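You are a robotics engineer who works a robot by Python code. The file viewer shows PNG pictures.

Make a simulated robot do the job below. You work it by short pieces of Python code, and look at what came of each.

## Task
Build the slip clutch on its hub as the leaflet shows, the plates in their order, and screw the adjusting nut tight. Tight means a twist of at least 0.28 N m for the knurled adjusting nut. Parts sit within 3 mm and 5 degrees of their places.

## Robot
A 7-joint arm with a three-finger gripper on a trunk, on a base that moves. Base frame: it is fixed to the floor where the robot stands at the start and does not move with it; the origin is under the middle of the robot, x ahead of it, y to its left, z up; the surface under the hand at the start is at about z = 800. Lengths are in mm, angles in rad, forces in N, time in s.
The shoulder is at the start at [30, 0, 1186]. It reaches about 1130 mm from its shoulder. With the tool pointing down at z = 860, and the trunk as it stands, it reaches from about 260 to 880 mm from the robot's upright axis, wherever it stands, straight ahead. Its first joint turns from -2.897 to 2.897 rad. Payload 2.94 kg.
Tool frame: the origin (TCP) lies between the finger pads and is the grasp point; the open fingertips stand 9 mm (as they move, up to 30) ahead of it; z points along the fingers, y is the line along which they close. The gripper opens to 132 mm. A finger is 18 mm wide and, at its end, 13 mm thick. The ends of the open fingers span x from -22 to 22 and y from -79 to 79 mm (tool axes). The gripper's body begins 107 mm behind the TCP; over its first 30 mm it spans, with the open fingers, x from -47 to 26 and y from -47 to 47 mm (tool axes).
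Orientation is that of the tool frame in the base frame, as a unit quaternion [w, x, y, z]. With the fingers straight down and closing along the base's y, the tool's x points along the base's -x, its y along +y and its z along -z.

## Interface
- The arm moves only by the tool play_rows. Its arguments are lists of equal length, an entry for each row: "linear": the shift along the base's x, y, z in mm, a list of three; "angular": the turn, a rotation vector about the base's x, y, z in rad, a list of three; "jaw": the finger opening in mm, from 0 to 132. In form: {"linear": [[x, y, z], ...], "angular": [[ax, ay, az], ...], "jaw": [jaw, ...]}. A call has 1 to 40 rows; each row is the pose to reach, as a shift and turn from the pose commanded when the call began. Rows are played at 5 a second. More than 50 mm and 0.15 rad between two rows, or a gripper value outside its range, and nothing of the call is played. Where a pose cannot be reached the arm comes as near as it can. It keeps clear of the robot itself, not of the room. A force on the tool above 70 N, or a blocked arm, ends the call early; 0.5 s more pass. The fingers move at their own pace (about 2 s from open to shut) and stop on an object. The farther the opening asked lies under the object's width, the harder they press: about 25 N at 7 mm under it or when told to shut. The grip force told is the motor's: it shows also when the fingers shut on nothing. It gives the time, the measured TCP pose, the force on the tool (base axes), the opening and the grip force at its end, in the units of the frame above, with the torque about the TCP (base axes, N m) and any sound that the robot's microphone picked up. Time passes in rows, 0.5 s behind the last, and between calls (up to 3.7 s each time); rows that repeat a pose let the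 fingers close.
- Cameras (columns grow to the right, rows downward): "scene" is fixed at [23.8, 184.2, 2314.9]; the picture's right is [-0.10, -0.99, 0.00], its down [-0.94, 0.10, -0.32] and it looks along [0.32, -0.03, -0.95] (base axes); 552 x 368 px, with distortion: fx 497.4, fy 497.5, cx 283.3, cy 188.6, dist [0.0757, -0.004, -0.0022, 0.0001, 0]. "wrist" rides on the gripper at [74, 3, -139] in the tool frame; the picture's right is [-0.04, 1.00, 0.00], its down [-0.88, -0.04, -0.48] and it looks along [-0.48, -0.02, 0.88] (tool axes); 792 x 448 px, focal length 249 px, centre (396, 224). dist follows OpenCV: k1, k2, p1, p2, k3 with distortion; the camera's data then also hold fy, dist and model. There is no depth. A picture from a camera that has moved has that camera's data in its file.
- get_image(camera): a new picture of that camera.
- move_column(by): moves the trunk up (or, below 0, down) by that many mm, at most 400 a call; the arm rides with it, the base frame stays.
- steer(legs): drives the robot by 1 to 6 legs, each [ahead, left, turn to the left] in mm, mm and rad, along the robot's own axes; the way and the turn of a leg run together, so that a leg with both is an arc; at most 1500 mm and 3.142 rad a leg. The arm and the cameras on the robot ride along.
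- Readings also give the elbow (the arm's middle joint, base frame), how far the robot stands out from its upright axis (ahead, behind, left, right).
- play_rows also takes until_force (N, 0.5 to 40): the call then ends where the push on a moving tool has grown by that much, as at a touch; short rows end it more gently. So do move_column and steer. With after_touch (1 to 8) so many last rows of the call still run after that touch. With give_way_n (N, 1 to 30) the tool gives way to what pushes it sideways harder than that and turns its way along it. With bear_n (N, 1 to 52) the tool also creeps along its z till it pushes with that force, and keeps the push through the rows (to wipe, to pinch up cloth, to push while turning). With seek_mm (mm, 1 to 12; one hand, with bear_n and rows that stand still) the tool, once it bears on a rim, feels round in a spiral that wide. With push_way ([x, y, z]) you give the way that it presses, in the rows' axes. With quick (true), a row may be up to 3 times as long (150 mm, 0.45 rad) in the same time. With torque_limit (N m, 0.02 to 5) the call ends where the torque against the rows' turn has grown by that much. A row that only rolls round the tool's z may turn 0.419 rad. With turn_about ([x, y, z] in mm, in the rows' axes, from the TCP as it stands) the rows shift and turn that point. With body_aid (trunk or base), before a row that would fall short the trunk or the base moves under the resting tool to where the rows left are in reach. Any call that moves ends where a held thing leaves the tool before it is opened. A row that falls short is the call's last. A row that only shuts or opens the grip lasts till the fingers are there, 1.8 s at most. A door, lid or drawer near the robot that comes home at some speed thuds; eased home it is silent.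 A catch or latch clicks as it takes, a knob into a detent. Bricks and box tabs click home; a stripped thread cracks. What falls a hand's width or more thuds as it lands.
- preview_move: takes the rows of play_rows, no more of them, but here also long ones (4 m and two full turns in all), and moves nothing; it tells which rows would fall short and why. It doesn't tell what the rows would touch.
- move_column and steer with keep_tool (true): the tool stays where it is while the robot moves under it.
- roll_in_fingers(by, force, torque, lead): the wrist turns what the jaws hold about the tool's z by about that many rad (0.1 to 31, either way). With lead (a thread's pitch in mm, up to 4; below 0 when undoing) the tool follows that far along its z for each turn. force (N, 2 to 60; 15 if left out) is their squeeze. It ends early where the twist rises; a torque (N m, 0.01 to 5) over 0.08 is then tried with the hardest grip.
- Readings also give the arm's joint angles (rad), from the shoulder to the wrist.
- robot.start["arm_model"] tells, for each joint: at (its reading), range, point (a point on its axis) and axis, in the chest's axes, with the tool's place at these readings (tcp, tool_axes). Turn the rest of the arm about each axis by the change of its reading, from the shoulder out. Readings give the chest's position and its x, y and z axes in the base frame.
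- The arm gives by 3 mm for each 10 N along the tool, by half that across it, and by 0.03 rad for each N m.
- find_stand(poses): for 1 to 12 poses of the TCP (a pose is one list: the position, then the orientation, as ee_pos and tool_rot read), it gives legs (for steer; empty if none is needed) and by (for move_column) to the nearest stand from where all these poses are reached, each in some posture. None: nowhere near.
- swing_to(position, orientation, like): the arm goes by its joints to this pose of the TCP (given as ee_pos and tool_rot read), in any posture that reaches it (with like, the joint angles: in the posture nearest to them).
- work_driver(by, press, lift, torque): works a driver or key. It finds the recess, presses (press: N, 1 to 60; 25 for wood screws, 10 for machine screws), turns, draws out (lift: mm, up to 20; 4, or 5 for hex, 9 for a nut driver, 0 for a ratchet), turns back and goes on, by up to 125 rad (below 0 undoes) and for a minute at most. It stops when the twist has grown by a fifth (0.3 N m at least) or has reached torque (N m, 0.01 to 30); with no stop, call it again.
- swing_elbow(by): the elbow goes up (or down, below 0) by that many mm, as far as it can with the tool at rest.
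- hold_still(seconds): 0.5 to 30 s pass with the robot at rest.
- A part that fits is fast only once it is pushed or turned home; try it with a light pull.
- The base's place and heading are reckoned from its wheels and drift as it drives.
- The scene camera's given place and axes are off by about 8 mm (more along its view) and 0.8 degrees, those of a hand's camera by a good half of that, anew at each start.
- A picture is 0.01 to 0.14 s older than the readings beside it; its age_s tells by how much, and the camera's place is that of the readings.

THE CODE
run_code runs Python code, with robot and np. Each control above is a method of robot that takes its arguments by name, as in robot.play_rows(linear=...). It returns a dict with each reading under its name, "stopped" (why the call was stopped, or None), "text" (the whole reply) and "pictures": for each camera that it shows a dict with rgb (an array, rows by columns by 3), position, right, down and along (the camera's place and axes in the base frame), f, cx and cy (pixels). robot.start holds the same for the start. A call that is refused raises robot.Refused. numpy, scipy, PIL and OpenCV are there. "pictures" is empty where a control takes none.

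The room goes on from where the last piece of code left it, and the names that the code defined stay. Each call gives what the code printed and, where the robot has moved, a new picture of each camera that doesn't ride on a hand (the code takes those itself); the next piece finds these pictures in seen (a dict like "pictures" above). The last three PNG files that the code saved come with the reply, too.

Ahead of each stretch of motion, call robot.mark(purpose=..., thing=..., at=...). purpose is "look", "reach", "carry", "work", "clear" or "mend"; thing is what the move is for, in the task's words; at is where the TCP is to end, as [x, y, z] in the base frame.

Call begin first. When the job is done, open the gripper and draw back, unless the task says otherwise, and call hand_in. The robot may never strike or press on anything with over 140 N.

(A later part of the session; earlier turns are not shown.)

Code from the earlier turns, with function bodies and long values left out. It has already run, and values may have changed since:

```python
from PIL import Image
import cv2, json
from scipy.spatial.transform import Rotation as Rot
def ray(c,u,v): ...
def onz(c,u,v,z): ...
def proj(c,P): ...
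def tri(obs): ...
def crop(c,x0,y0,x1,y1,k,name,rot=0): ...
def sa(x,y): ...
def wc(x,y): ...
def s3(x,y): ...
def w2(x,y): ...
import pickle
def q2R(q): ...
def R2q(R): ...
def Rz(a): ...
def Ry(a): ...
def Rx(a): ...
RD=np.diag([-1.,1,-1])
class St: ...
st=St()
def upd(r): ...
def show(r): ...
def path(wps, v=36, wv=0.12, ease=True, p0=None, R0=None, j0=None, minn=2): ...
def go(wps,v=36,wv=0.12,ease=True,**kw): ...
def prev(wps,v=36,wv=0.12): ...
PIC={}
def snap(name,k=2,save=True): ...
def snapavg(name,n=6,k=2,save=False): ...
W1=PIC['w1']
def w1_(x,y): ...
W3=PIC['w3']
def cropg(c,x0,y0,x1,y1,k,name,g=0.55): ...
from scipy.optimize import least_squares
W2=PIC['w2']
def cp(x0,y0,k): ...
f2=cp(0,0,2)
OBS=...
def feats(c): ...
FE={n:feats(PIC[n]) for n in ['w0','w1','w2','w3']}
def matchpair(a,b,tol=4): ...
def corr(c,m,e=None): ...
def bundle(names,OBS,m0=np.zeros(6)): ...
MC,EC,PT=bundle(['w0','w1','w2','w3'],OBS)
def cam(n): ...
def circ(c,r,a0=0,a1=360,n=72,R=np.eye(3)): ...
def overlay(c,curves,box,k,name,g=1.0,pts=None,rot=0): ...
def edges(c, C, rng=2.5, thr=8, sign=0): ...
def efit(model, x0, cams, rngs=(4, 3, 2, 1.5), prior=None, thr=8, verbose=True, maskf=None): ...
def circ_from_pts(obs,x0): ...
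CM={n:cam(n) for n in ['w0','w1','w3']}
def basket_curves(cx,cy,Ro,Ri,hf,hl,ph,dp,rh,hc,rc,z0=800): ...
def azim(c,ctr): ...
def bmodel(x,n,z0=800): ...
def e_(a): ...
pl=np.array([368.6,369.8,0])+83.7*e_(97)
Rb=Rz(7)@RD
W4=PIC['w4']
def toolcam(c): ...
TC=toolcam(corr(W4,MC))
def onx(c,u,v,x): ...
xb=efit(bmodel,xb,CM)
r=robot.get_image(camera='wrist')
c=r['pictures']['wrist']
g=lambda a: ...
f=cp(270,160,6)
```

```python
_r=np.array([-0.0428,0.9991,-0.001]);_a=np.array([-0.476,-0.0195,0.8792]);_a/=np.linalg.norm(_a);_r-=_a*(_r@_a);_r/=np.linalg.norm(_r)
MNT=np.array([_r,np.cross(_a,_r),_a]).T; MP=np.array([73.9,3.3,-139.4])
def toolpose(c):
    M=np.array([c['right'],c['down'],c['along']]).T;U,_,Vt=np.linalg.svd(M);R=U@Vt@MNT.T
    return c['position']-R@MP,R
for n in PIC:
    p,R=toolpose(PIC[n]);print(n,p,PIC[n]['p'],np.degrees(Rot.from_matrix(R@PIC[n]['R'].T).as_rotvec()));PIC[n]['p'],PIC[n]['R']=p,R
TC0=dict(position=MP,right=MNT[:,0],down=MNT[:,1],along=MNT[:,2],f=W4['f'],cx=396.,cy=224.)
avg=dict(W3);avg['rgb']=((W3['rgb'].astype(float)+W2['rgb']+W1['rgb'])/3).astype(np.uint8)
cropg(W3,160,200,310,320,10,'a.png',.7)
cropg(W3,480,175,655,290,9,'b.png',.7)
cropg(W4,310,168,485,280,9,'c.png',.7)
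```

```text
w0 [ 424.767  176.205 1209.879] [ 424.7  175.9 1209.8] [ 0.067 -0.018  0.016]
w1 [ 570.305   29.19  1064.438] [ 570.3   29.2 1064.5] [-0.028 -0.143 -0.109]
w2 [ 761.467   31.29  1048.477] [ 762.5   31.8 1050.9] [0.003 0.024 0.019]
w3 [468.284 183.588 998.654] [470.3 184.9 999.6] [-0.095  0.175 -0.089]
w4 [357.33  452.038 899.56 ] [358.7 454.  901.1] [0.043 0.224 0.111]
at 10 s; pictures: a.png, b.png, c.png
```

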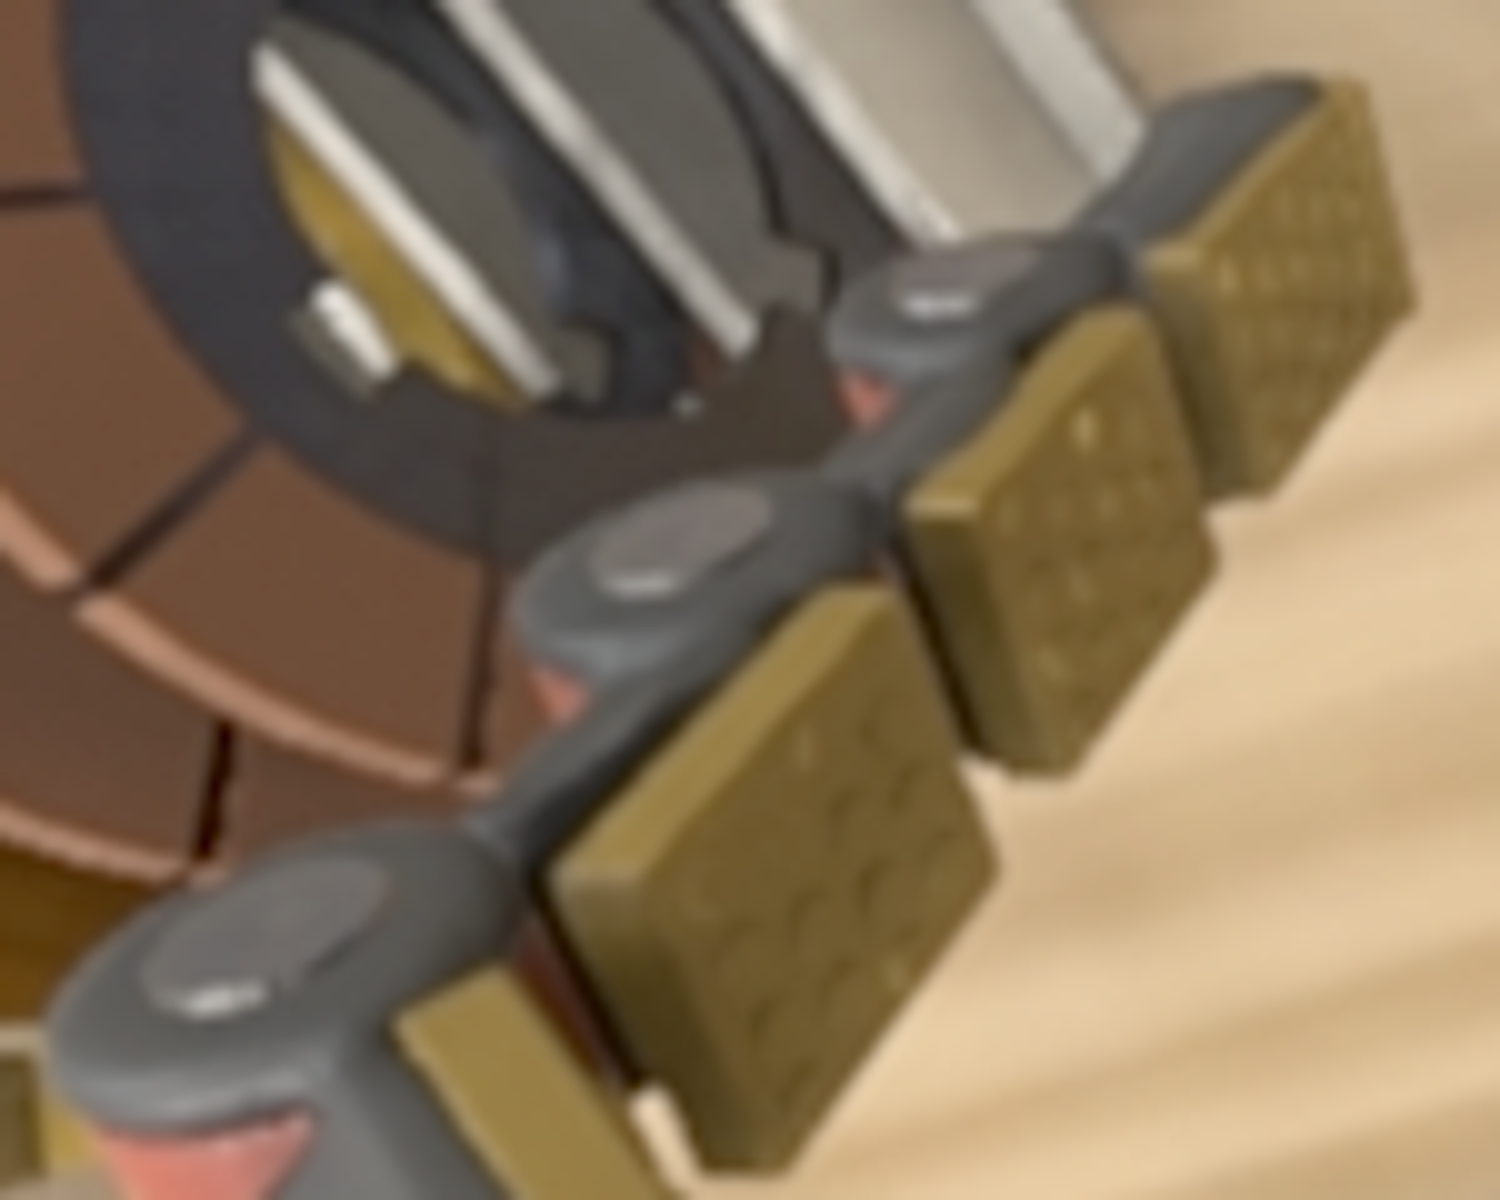

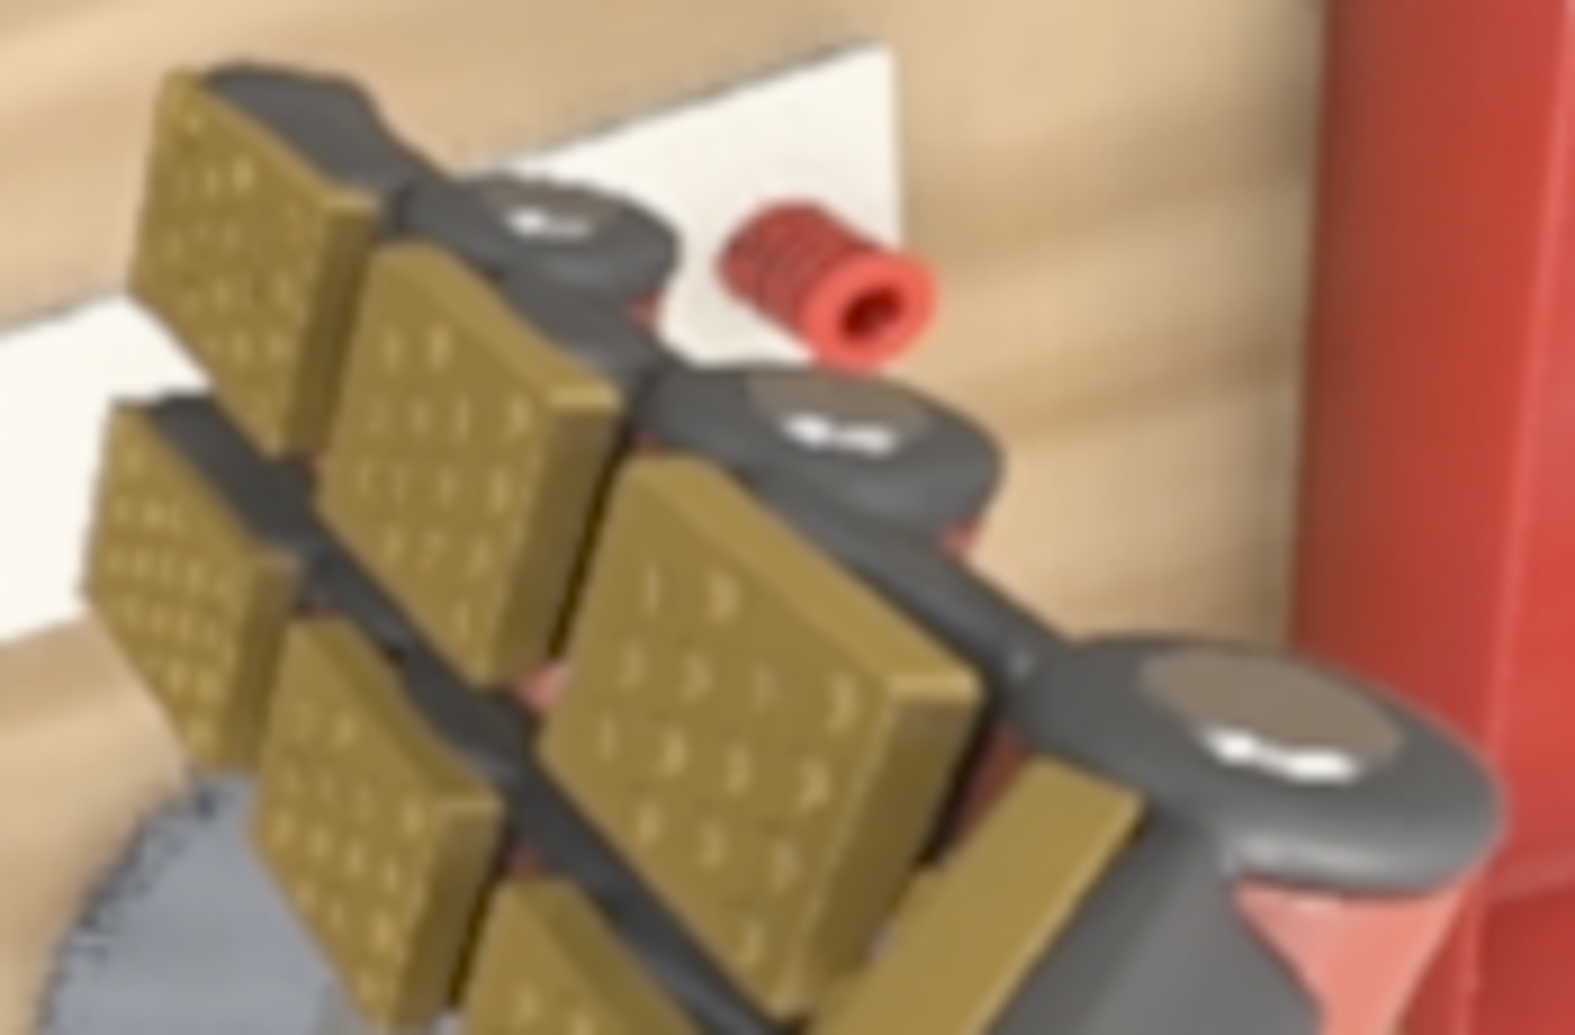

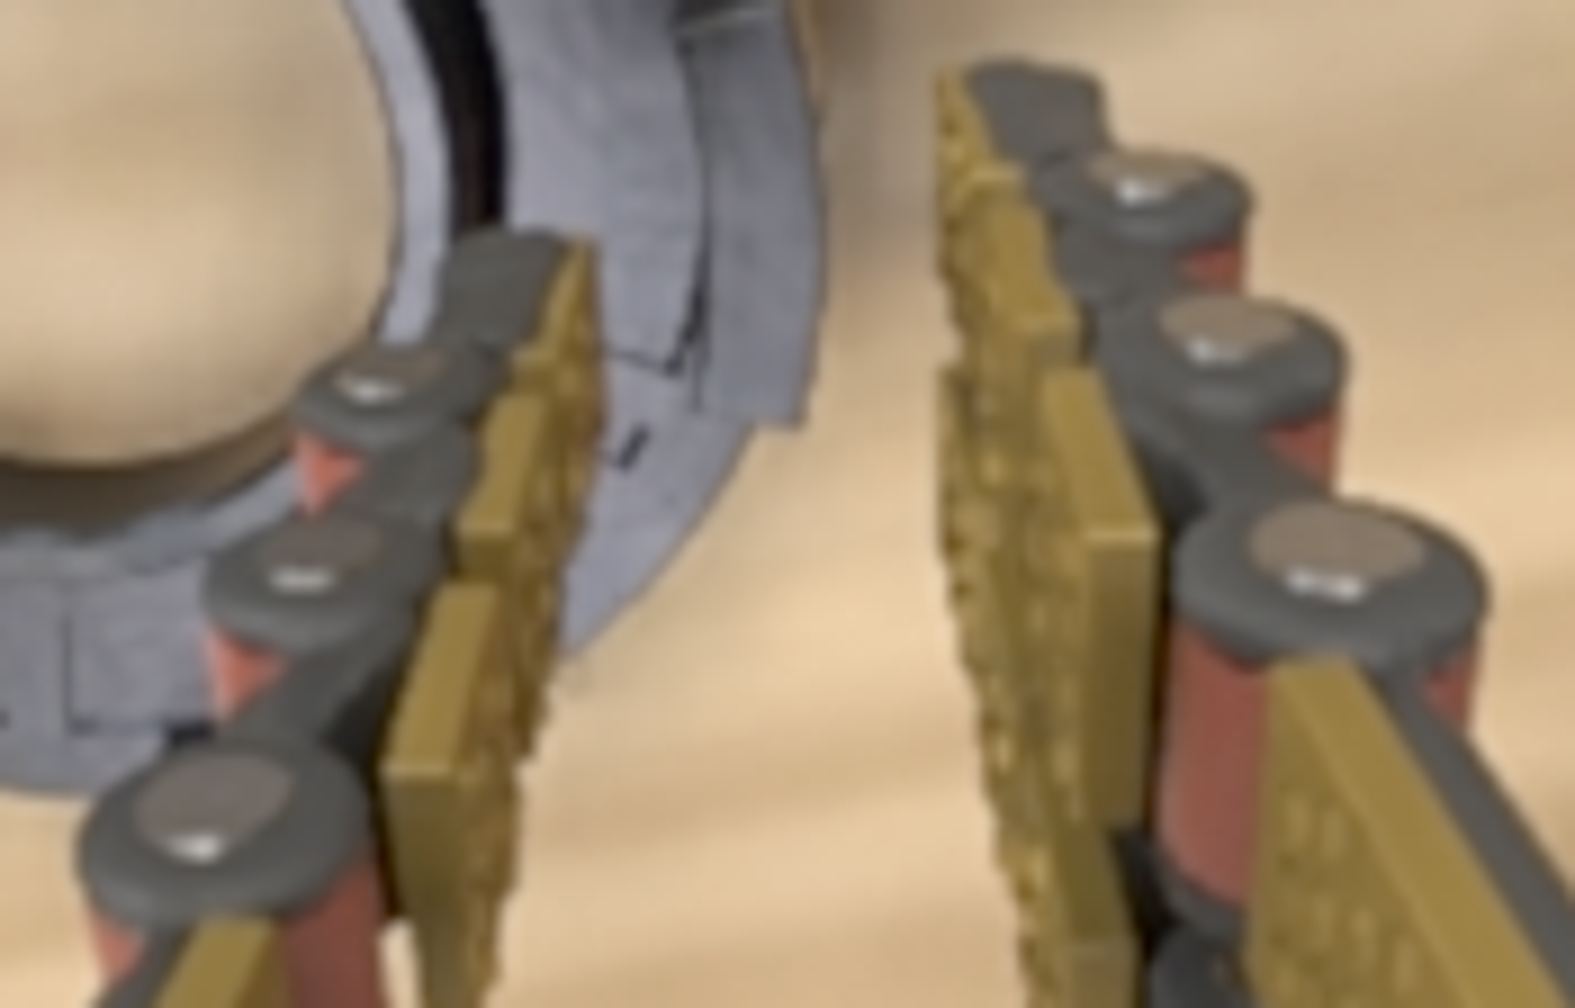

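```python
fa=cp(160,200,10);fb=cp(480,175,9);fc=cp(310,168,9)
KN=[(fa(975,280),fb(548,205)),(fa(682,535),fb(836,410)),(fa(265,932),fb(1270,712)),(fc(388,368),fc(1147,172)),(fc(320,548),fc(1226,325)),(fc(212,802),fc(1336,548))]
def blob(c,u,v,r=4,dark=True):
    g=c['rgb'].astype(float).mean(-1)
    for _ in range(4):
        x0,y0=int(round(u)),int(round(v));ys,xs=np.mgrid[y0-r-2:y0+r+3,x0-r-2:x0+r+3]
        p=g[ys,xs];d=np.hypot(xs-u,ys-v);bg=np.median(p[(d>r)&(d<r+1.5)])
        w=np.clip((bg-p) if dark else (p-bg),0,None);w=np.minimum(w,0.6*w[d<r].max())*(d<=r)
        u,v=(w*xs).sum()/w.sum(),(w*ys).sum()/w.sum()
    return u,v
OBS['B']['w4']=blob(W4,*f2(139,359),r=8);OBS['C']['w4']=blob(W4,*f2(295,533),r=6);print(OBS['B']['w4'],OBS['C']['w4'])
OBS['strip']['w4']=f2(757,588);OBS['spr3']['w4']=cp(270,160,6)(592,1020);OBS['spr3']['w3']=fb(870,312)
FE['w4']=feats(W4)
def bundle(names,OBS,m0=np.zeros(6),se=np.array([.3,.3,.3,.0015,.0015,.0015])):
    keys=[k for k in OBS if sum(n in names for n in OBS[k])>=2]
    X0=np.array([tri([(corr(PIC[n],m0),*OBS[k][n]) for n in OBS[k] if n in names])[0] for k in keys])
    idx={n:[i for i,k in enumerate(keys) if n in OBS[k]] for n in names}
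    uv={n:np.array([OBS[keys[i]][n] for i in idx[n]]) for n in names}
    wt={n:np.array([0.2 if '_' in keys[i] else 0.35 for i in idx[n]])[:,None] for n in names}
    sm=np.array([3,3,3,.007,.007,.007]);N=len(names);o=8+6*N
    def res(x):
        m=x[:6]*sm;e=x[8:o].reshape(N,6)*se;X=x[o:].reshape(-1,3)
        out=[x[:o]];t=corr(TC0,m)
        for a,b in KN:
            A=onx(t,*a,10+x[6]*.7);B=onx(t,*b,23+x[6]*.7+x[7]*.4)
            out.append([(A[1]+B[1])/.4,(A[2]-B[2])/.8])
        for j,n in enumerate(names):
            if len(idx[n]): out.append(((proj(corr(PIC[n],m,e[j]),X[idx[n]])-uv[n])/wt[n]).ravel())
        return np.concatenate(out)
    s=least_squares(res,np.r_[m0/sm,np.zeros(2+6*N),X0.ravel()],loss='soft_l1',f_scale=2,max_nfev=30)
    x=s.x;m=x[:6]*sm;e=x[8:o].reshape(N,6)*se
    C=np.linalg.pinv(s.jac.T@s.jac)
    print('m',m[:3],np.degrees(m[3:]),'sd',np.sqrt(np.diag(C)[:3])*3,np.degrees(np.sqrt(np.diag(C)[3:6])*.007),'kn',x[6:8],s.fun[o:o+12])
    for j,n in enumerate(names): print(n,e[j][:3],np.degrees(e[j][3:]))
    return m,dict(zip(names,e)),dict(zip(keys,x[o:].reshape(-1,3)))
MC,EC,PT=bundle(['w0','w1','w2','w3','w4'],OBS,MC)
for k in list(PT)[:17]: print(k,PT[k],[np.round(proj(cam(n),PT[k])[0]-OBS[k][n],1) for n in OBS[k]])
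TC=corr(TC0,MC);print(TC['position'])
for a,b in KN: print(onx(TC,*a,10),onx(TC,*b,23))
print(onx(TC,*fc(597,240),9),onx(TC,*fc(940,72),22),onx(TC,*fa(1362,80),9),onx(TC,*fb(165,75),22))
CM={n:cam(n) for n in ['w0','w1','w3','w4']}
xb=efit(bmodel,xb,CM)
```

```text
(np.float64(69.2759404899971), np.float64(180.62968432879094)) (np.float64(147.22839815278473), np.float64(265.9376425749736))
m [-0.398  1.902 -4.692] [-0.087  0.266 -0.661] sd [0.269 1.107 1.406] [0.151 0.1   0.082] kn [-0.021 -0.249] [ 1.683 -0.959 -1.017  0.798  0.614 -0.29  -1.402  0.832  0.308  0.37
 -0.021  0.377]
w0 [-0.054 -0.107  0.353] [ 0.063 -0.04  -0.048]
w1 [-0.402 -0.142  0.109] [ 0.162  0.077 -0.035]
w2 [-0.138  0.123 -0.173] [-0.028  0.039 -0.079]
w3 [ 1.027  0.185 -0.111] [-0.254 -0.012 -0.01 ]
w4 [ 0.047 -0.035 -0.179] [-0.009 -0.028  0.1  ]
A [424.201  33.826 812.333] [array([ 0. , -0.2]), array([-0. ,  0.1])]
B [388.763 136.306 811.966] [array([0.3, 0.1]), array([-0. ,  0.3]), array([-0.1, -0.4])]
C [490.105 171.855 812.008] [array([0.1, 0.2]), array([0. , 0.2]), array([-0. , -0.3]), array([0., 0.])]
D [526.067  70.435 813.505] [array([0.1, 0.1]), array([-0. , -0.1])]
k1 [424.924  89.725 892.859] [array([ 0.1, -0.5]), array([-0. ,  0.2])]
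k2 [462.988 137.744 899.018] [array([0.2, 0.5]), array([0.1, 0.1]), array([-0.1, -0.4])]
k3 [483.321  81.149 899.052] [array([ 0.3, -0.2]), array([-0. ,  0.2]), array([-0.1, -0.1])]
l1a [339.166 451.303 840.368] [array([-0. , -0.1]), array([0. , 0.1])]
l1b [382.062 456.294 840.287] [array([0.2, 0.6]), array([-0.1, -0.3])]
l2a [439.959 422.183 842.508] [array([-0. , -0.2]), array([-0.1, -0.1]), array([0.1, 0.2])]
l2b [457.143 381.69  847.05 ] [array([-0.4,  0.3]), array([0.7, 0.2]), array([-0.3, -0.6])]
disc [631.336 207.296 824.963] [array([0.2, 0.1]), array([-0.1,  0. ]), array([-0. , -0.1])]
strip [518.322 443.556 803.043] [array([-0.1,  0.2]), array([-0.4, -0.1]), array([ 0.1, -0.5]), array([0.4, 0.5])]
spr3 [551.486 434.121 831.585] [array([0.6, 0.1]), array([-0.4, -0.2]), array([-0.2, -0.1])]
spr1 [581.206 347.164 831.005] [array([0.1, 0.3]), array([-0. , -0.2])]
leafBL [728.026 209.76  804.821] [array([-0.3, -0.1]), array([ 0.2, -0. ]), array([-0. ,  0.1]), array([ 0. , -0.1])]
leafC [864.436 -96.967 837.424] [array([0.5, 0.1]), array([ 0.1, -0.3]), array([0. , 0.3]), array([-0.8, -0.4])]
[  74.479    2.921 -144.431]
[ 10.    -75.157 -25.585] [ 23.     75.686 -25.055]
[ 10.    -76.975 -49.557] [ 23.     76.423 -50.383]
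[ 10.    -77.39  -75.058] [ 23.     77.488 -74.964]
[ 10.    -26.011  -4.053] [23.    25.407 -4.996]
[ 10.    -26.174 -29.182] [ 23.     26.252 -29.707]
[ 10.    -26.937 -54.454] [ 23.     26.883 -54.934]
[  9.    -13.466  21.164] [22.    13.489 20.627] [  9.    -63.869   1.914] [22.    63.435  1.247]
fit [371.773 367.362  89.05   77.727   7.217  41.166  97.221  14.348  43.931
  17.537] n 749 med 0.25 sd [0.039 0.036 0.052 0.091 0.115 0.102 0.047 0.039 0.059 0.164]
at 10 s; pictures: none, as the robot has not moved
```

```python
def ony(c,u,v,y):
    d=ray(c,u,v); return c['position']+d*(y-c['position'][1])/d[1]
PADS=[(fa(1362,80),fa(1418,303),-1),(fa(1196,258),fa(1270,492),-1),(fa(972,510),fa(1072,775),-1),(fa(648,880),fa(785,1170),-1),(fb(165,75),fb(83,590),1),(fb(130,292),fb(115,402),1),(fb(333,205),fb(200,768),1),(fb(270,455),fb(252,562),1),(fb(552,402),fb(370,1025),1),(fb(475,682),fb(438,803),1)]
for a,b,s in PADS: print(ony(TC,*a,66.3*s),ony(TC,*b,66.3*s))
```

```text
[  6.617 -66.3     7.24 ] [-10.708 -66.3     7.461]
[  7.538 -66.3   -19.107] [ -9.079 -66.3   -18.444]
[  7.95  -66.3   -45.029] [ -8.796 -66.3   -44.675]
[  8.171 -66.3   -70.683] [ -7.968 -66.3   -70.716]
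[19.515 66.3    8.145] [-22.853  66.3     6.885]
[ 2.786 66.3    7.729] [-6.062 66.3    7.003]
[ 20.916  66.3   -19.318] [-21.983  66.3   -17.72 ]
[  3.171  66.3   -18.165] [ -4.491  66.3   -18.796]
[ 20.962  66.3   -45.047] [-20.956  66.3   -44.25 ]
[  4.143  66.3   -45.125] [ -4.138  66.3   -44.84 ]
at 10 s; pictures: none, as the robot has not moved
```

```python
xb=efit(lambda x,n:bmodel(x[:10],n,x[10]),np.r_[xb[:10],801],CM)
def hmodel(x,n):
    cx,cy,zf,rf,zt,rt,rb=x;az=azim(CM[n],[457,104])
    return [circ([cx,cy,zf],rf,az-100,az+100,60),circ([cx,cy,zt],rt,az-80,az+80,40),circ([cx,cy,zf],rb,az-60,az+60,30)]
xh=efit(hmodel,[457.2,103.6,847.5,59.5,900,29.7,42],{n:CM[n] for n in['w0','w1','w3']})
for n in ['w0','w1','w3']: efit(hmodel,xh,{n:CM[n]},prior=[5,5,.01,.01,.01,.01,.01])
print((PT['A']+PT['B']+PT['C']+PT['D'])/4, [np.degrees(np.arctan2(*(PT[a]-PT[b])[[1,0]])) for a,b in ['DA','CB','BA','CD']])
H=xh[:2]
overlay(CM['w4'],[circ([*H,xh[2]],xh[3]),circ([*H,xh[2]],xh[6]),circ([*H,869.5],42),circ([*H,xh[4]],xh[5])],(0,150,190,340),6,'a.png')
overlay(CM['w3'],[circ([*H,xh[2]],xh[3]),circ([*H,xh[2]],xh[6]),circ([*H,869.5],42),circ([*H,xh[4]],xh[5])],(255,62,405,212),7,'b.png');
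```

```text
fit [371.773 367.351  89.069  77.73    7.052  41.02   97.224  14.349  43.881
  17.329 800.139] n 749 med 0.25 sd [0.039 0.038 0.055 0.09  0.221 0.199 0.047 0.039 0.084 0.299 0.162]
fit [456.986 103.537 848.473  59.146 898.62   29.519  42.773] n 361 med 0.17 sd [0.046 0.043 0.362 0.045 0.612 0.112 0.088]
fit [456.957 103.276 848.474  59.147 898.62   29.52   42.771] n 136 med 0.12 sd [0.09  0.097 0.01  0.01  0.01  0.01  0.01 ]
fit [457.238 103.725 848.473  59.147 898.62   29.518  42.773] n 108 med 0.13 sd [0.068 0.063 0.01  0.01  0.01  0.01  0.01 ]
fit [456.849 103.526 848.473  59.142 898.62   29.521  42.774] n 137 med 0.15 sd [0.061 0.054 0.01  0.012 0.01  0.01  0.01 ]
[457.284 103.106 812.453] [np.float64(19.76779702591055), np.float64(19.330136880620756), np.float64(109.0755930752172), np.float64(109.52386040450513)]
at 10 s; pictures: a.png, b.png
```

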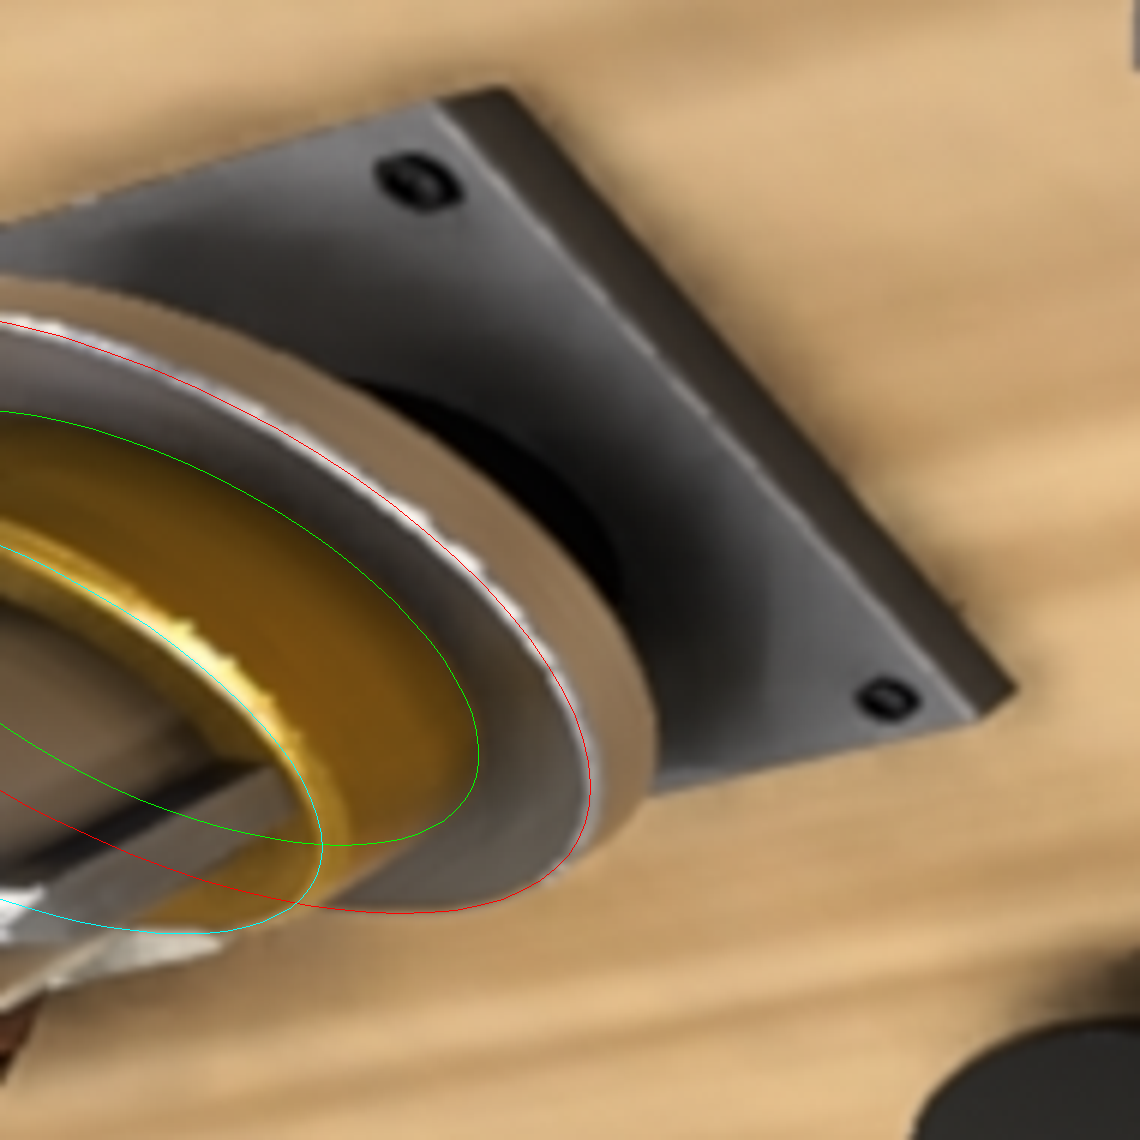

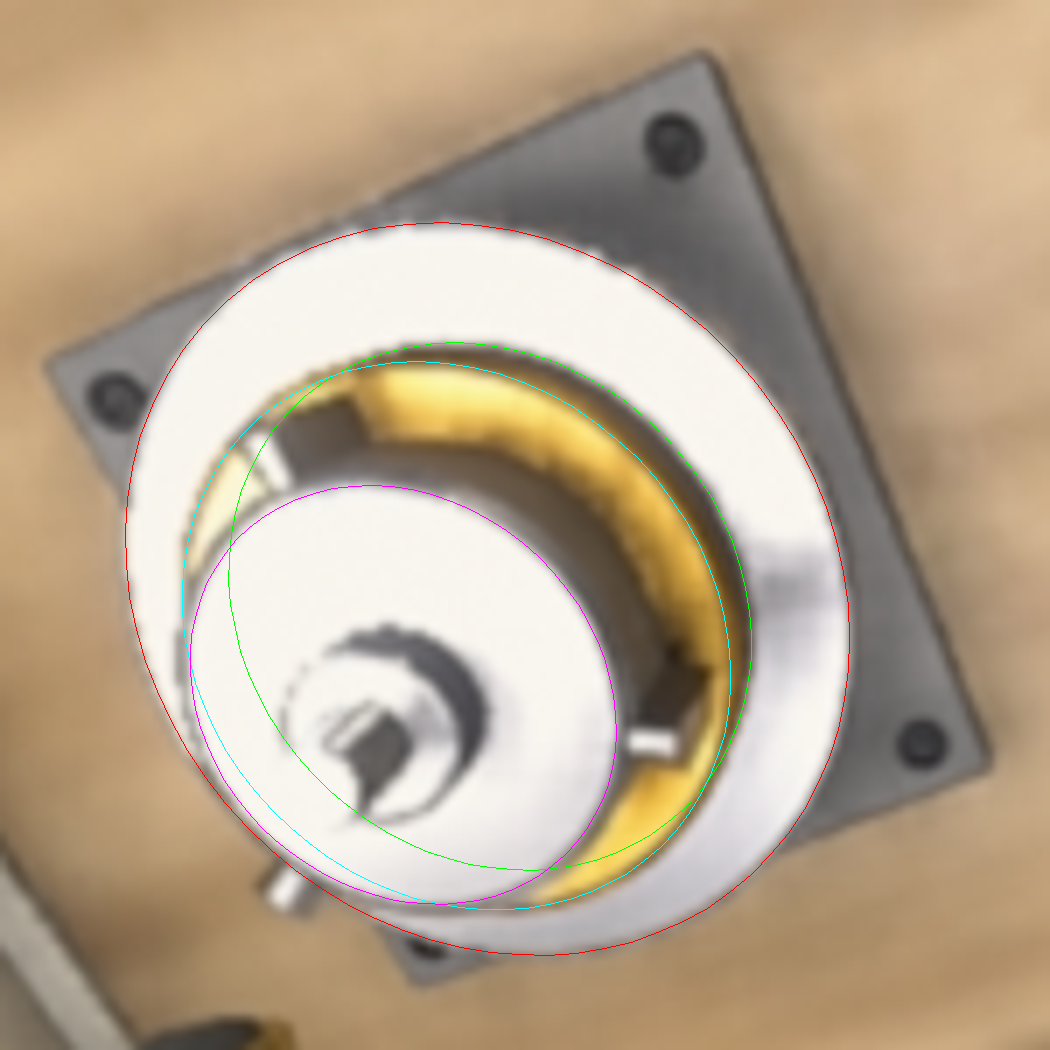

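```python
def sync():
    robot.get_image(camera='wrist')
    c=robot.get_image(camera='wrist')['pictures']['wrist']; st.p,st.R=toolpose(c); return st.p
def snap(name,n=3,k=2,save=False):
    robot.get_image(camera='wrist')
    c=dict(robot.get_image(camera='wrist')['pictures']['wrist']); acc=c['rgb'].astype(float)
    for i in range(n-1): acc+=robot.get_image(camera='wrist')['pictures']['wrist']['rgb']
    c['rgb']=np.clip(acc/n+.5,0,255).astype(np.uint8)
    c['p'],c['R']=toolpose(c); st.p,st.R=c['p'],c['R']; PIC[name]=c; CM[name]=corr(c,MC)
    pickle.dump(PIC,open('pics.pkl','wb'))
    if save: Image.fromarray(c['rgb']).resize((792*k,448*k),Image.BICUBIC).save(name+'.png')
    print(name,'tcp',st.p,'x',st.R[:,0],'y',st.R[:,1],'z',st.R[:,2])
    return CM[name]
def grip(j,n=1):
    r=robot.play_rows(linear=[[0,0,0]]*n,angular=[[0,0,0]]*n,jaw=[j]*n); st.jaw=j; upd(r); show(r); return r
sync()
pg=np.array([xb[0],xb[1],0])+83.1*e_(xb[6]); Rb=Rz(xb[6]-90)@RD
robot.mark(purpose='reach',thing='basket',at=[pg[0],pg[1],842])
go([(pg+[0,0,875],Rb,23),(pg+[0,0,842],Rb,23)],v=16,until_force=12)
c=snap('w5',save=True)
```

```text
t 13.1 stop None p [361.6, 450.9, 842.5] q [-0.001, -0.064, 0.998, 0.0] F [-0.2, 0.3, 0.5] T [-0.03, 0.06, 0.01] w 23.1 0.0 J [-0.934, 0.565, 0.415, 1.691, 0.01, 0.461, 0.794]
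    {"joints allow a turn about the tool's z of": [2.094, -3.665]}
w5 tcp [362.563 449.507 841.781] x [-0.992 -0.129  0.004] y [-0.129  0.992  0.004] z [-0.005  0.003 -1.   ]
at 13 s; pictures: scene, w5.png
```

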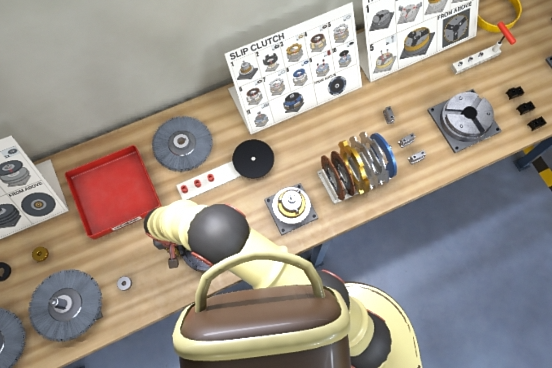

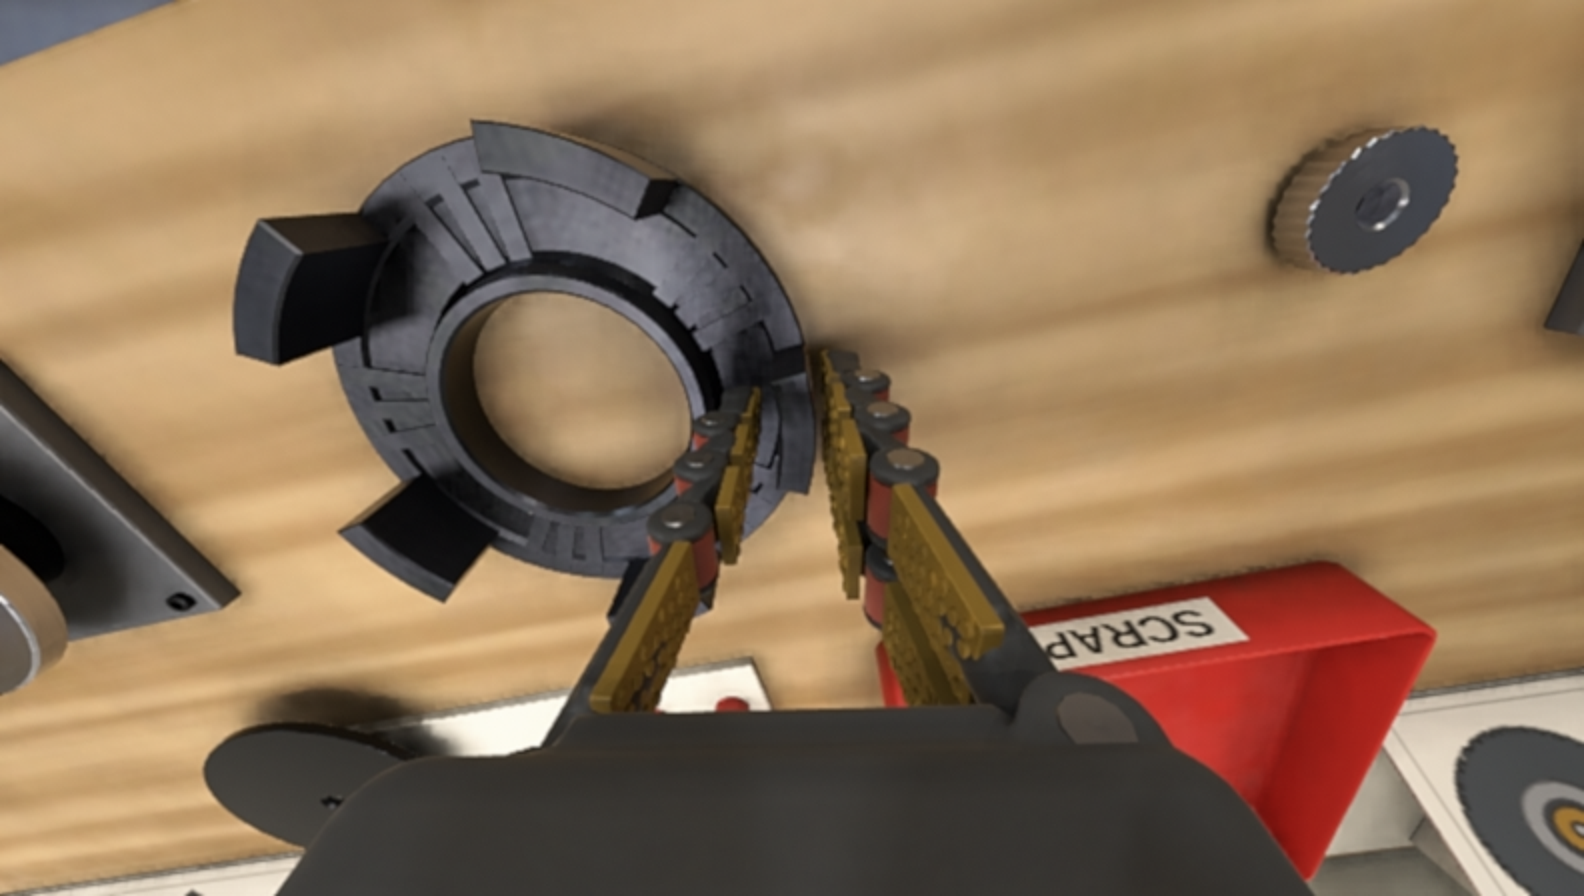

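```python
x5=efit(lambda x,n:bmodel(x[:10],n,x[10]),xb,{'w5':CM['w5']},prior=[5,5,.05,.05,.1,.1,2,.1,.1,.2,3])
grip(0)
pg5=st.p.copy()
sync()
robot.mark(purpose='carry',thing='basket',at=[480,183.5,890])
go([(st.p+[0,0,30],None,0)],v=14)
c=snap('w6',save=True)
```

```text
fit [373.065 368.753  89.442  77.722   7.605  41.464  96.889  14.497  43.864
  17.339 800.33 ] n 225 med 0.14 sd [0.09  0.089 0.088 0.051 0.135 0.145 0.059 0.045 0.061 0.185 0.215]
t 14.1 stop None p [363.3, 450.9, 841.7] q [-0.001, -0.063, 0.998, 0.003] F [-1.1, 2.6, 0.5] T [-0.01, 0.06, -0.01] w 13.6 24.3 J [-0.934, 0.567, 0.415, 1.689, 0.012, 0.461, 0.796]
    {'mean force': [0.75, 1.41, -0.16], "joints allow a turn about the tool's z of": [2.094, -3.665]}
t 15.3 stop None p [362.3, 449.5, 867.7] q [-0.003, -0.064, 0.998, 0.01] F [-0.3, -1.7, -15.7] T [0.64, 0.05, -0.05] w 15.6 25.2 J [-0.929, 0.515, 0.408, 1.719, 0.035, 0.482, 0.77]
    {"joints allow a turn about the tool's z of": [2.094, -3.665]}
w6 tcp [360.585 449.211 867.205] x [-0.992 -0.127  0.003] y [-0.127  0.992  0.02 ] z [-0.006  0.019 -1.   ]
at 15 s; pictures: scene, w6.png
```

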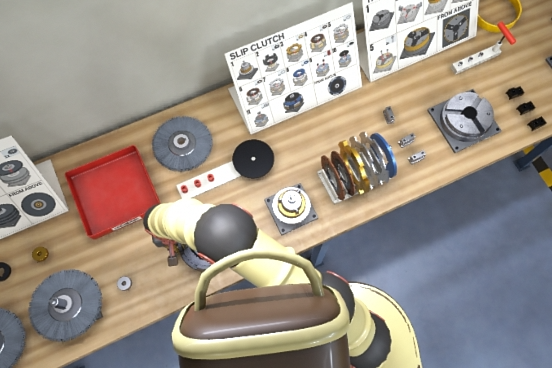

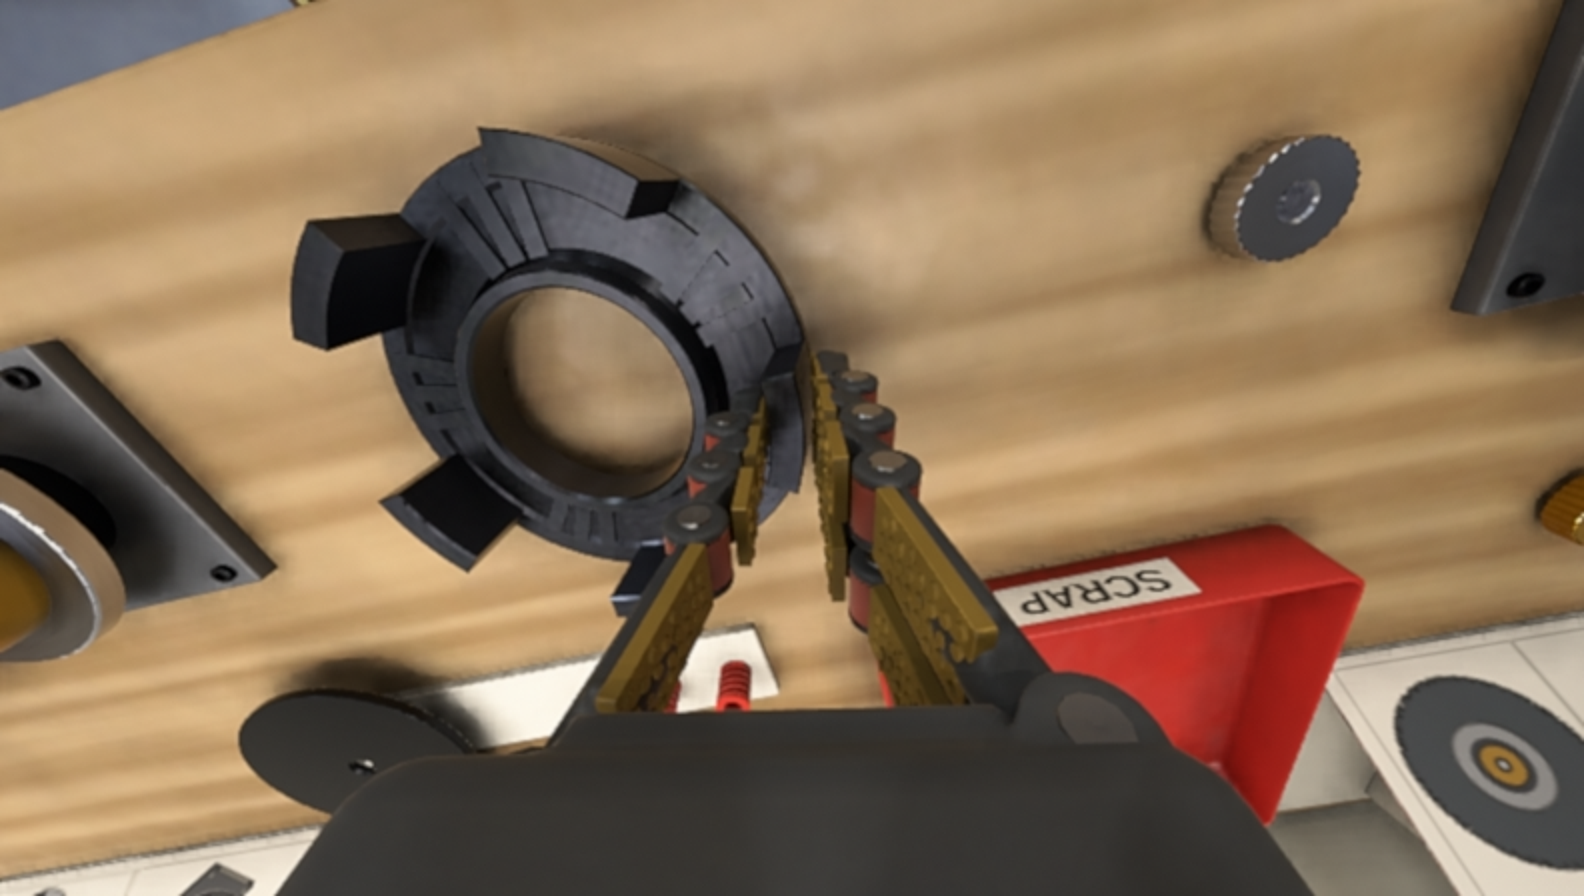

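```python
def tf(Cs,c,rv,t):
    Rm=Rot.from_rotvec(rv).as_matrix(); return [(C-c)@Rm.T+c+t for C in Cs]
bc=np.array([x5[0],x5[1],800.3])
def b6(x,n): return tf(bmodel(x5[:10],n,x5[10]),bc,np.radians(x[3:]),x[:3])
x6=efit(b6,[0,-1,12,8,1,0],{'w6':CM['w6']},rngs=(8,6,4,3,2,1.5))
print('far rim z',tf([circ(bc,89)],bc,np.radians(x6[3:]),x6[:3])[0][:,2].min())
robot.mark(purpose='mend',thing='basket',at=[362,450,842])
r=robot.play_rows(linear=[[0,0,-z] for z in (6,13,19,24,27,29,30)],angular=[[0,0,0]]*7,jaw=[0]*7);upd(r);show(r)
c=snap('w7',save=True)
```

```text
fit [-2.045  2.702 12.867  7.968  1.158  0.836] n 196 med 0.18 sd [0.042 0.073 0.111 0.068 0.063 0.076]
far rim z 800.7029185049151
t 17.0 stop None p [363.6, 451.4, 844.6] q [0.0, -0.065, 0.998, 0.002] F [-0.9, 3.0, -7.5] T [0.01, -0.02, 0.0] w 13.5 25.1 J [-0.935, 0.572, 0.419, 1.688, 0.007, 0.452, 0.799]
    {"joints allow a turn about the tool's z of": [2.094, -3.665]}
w7 tcp [361.595 451.226 842.533] x [-0.992 -0.128  0.004] y [-0.128  0.992  0.001] z [-0.004  0.001 -1.   ]
at 17 s; pictures: scene, w7.png
```

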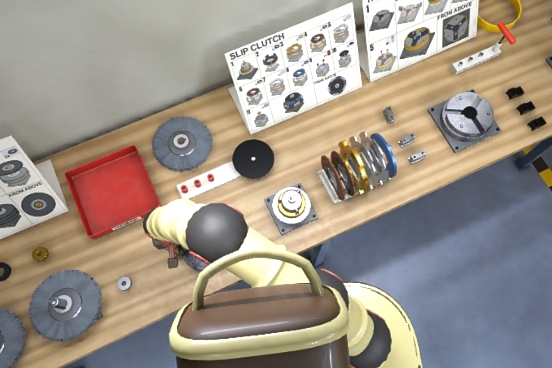

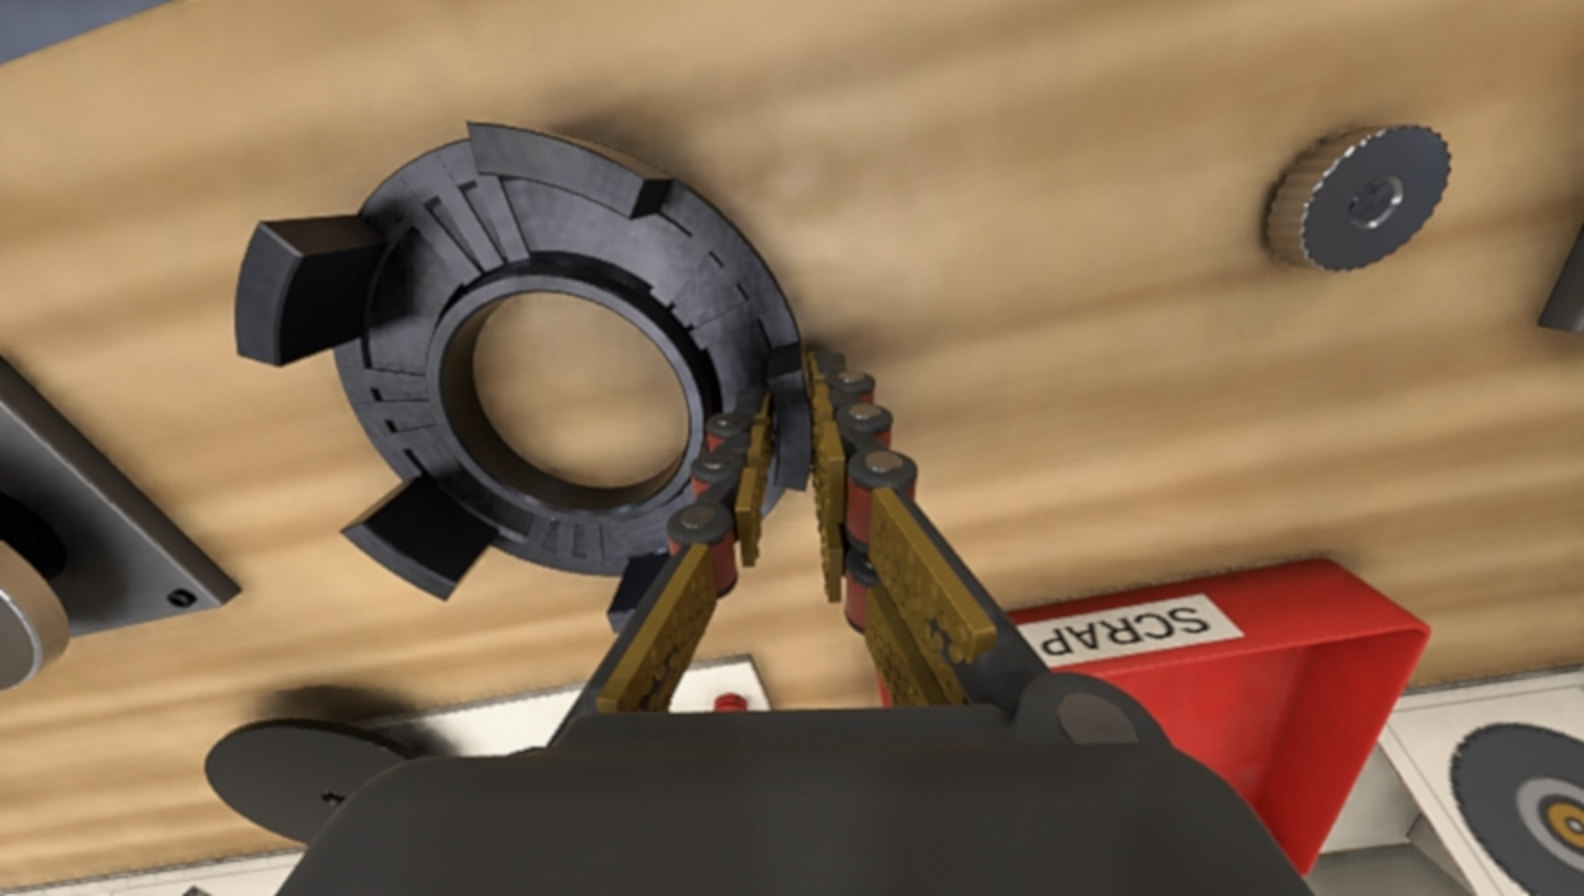

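```python
x7=efit(lambda x,n:bmodel(x[:10],n,x[10]),x5,{'w7':CM['w7']},prior=[5,5,.05,.05,.1,.1,2,.1,.1,.2,3])
for nm,uv,X in [('k1 back',fc(292,410),6),('k2 back',fc(205,585),6),('k3 back',fc(78,855),6),('tip back',fc(447,258),6),('k1 back',fc(1254,200),19),('tipback',fc(1100,85),19)]: print(nm,onx(TC,*uv,X))
c=CM['w5'];ctr=x5[:2]
overlay(c,[circ([*ctr,817.6],44),circ([*ctr,817.6],50),circ([*ctr,808],50),circ([*ctr,817.6],52)],(190,105,400,280),7,'a.png',.45);
```

```text
fit [372.389 369.323  89.455  77.709   7.66   41.435  97.421  14.507  43.855
  17.366 799.887] n 217 med 0.14 sd [0.055 0.066 0.047 0.045 0.094 0.082 0.058 0.045 0.05  0.177 0.124]
k1 back [  6.    -33.583  -1.982]
k2 back [  6.    -34.261 -26.28 ]
k3 back [  6.    -34.639 -53.151]
tip back [  6.    -26.23   25.733]
k1 back [19.    33.556 -0.204]
tipback [19.    26.319 25.575]
at 17 s; pictures: a.png
```

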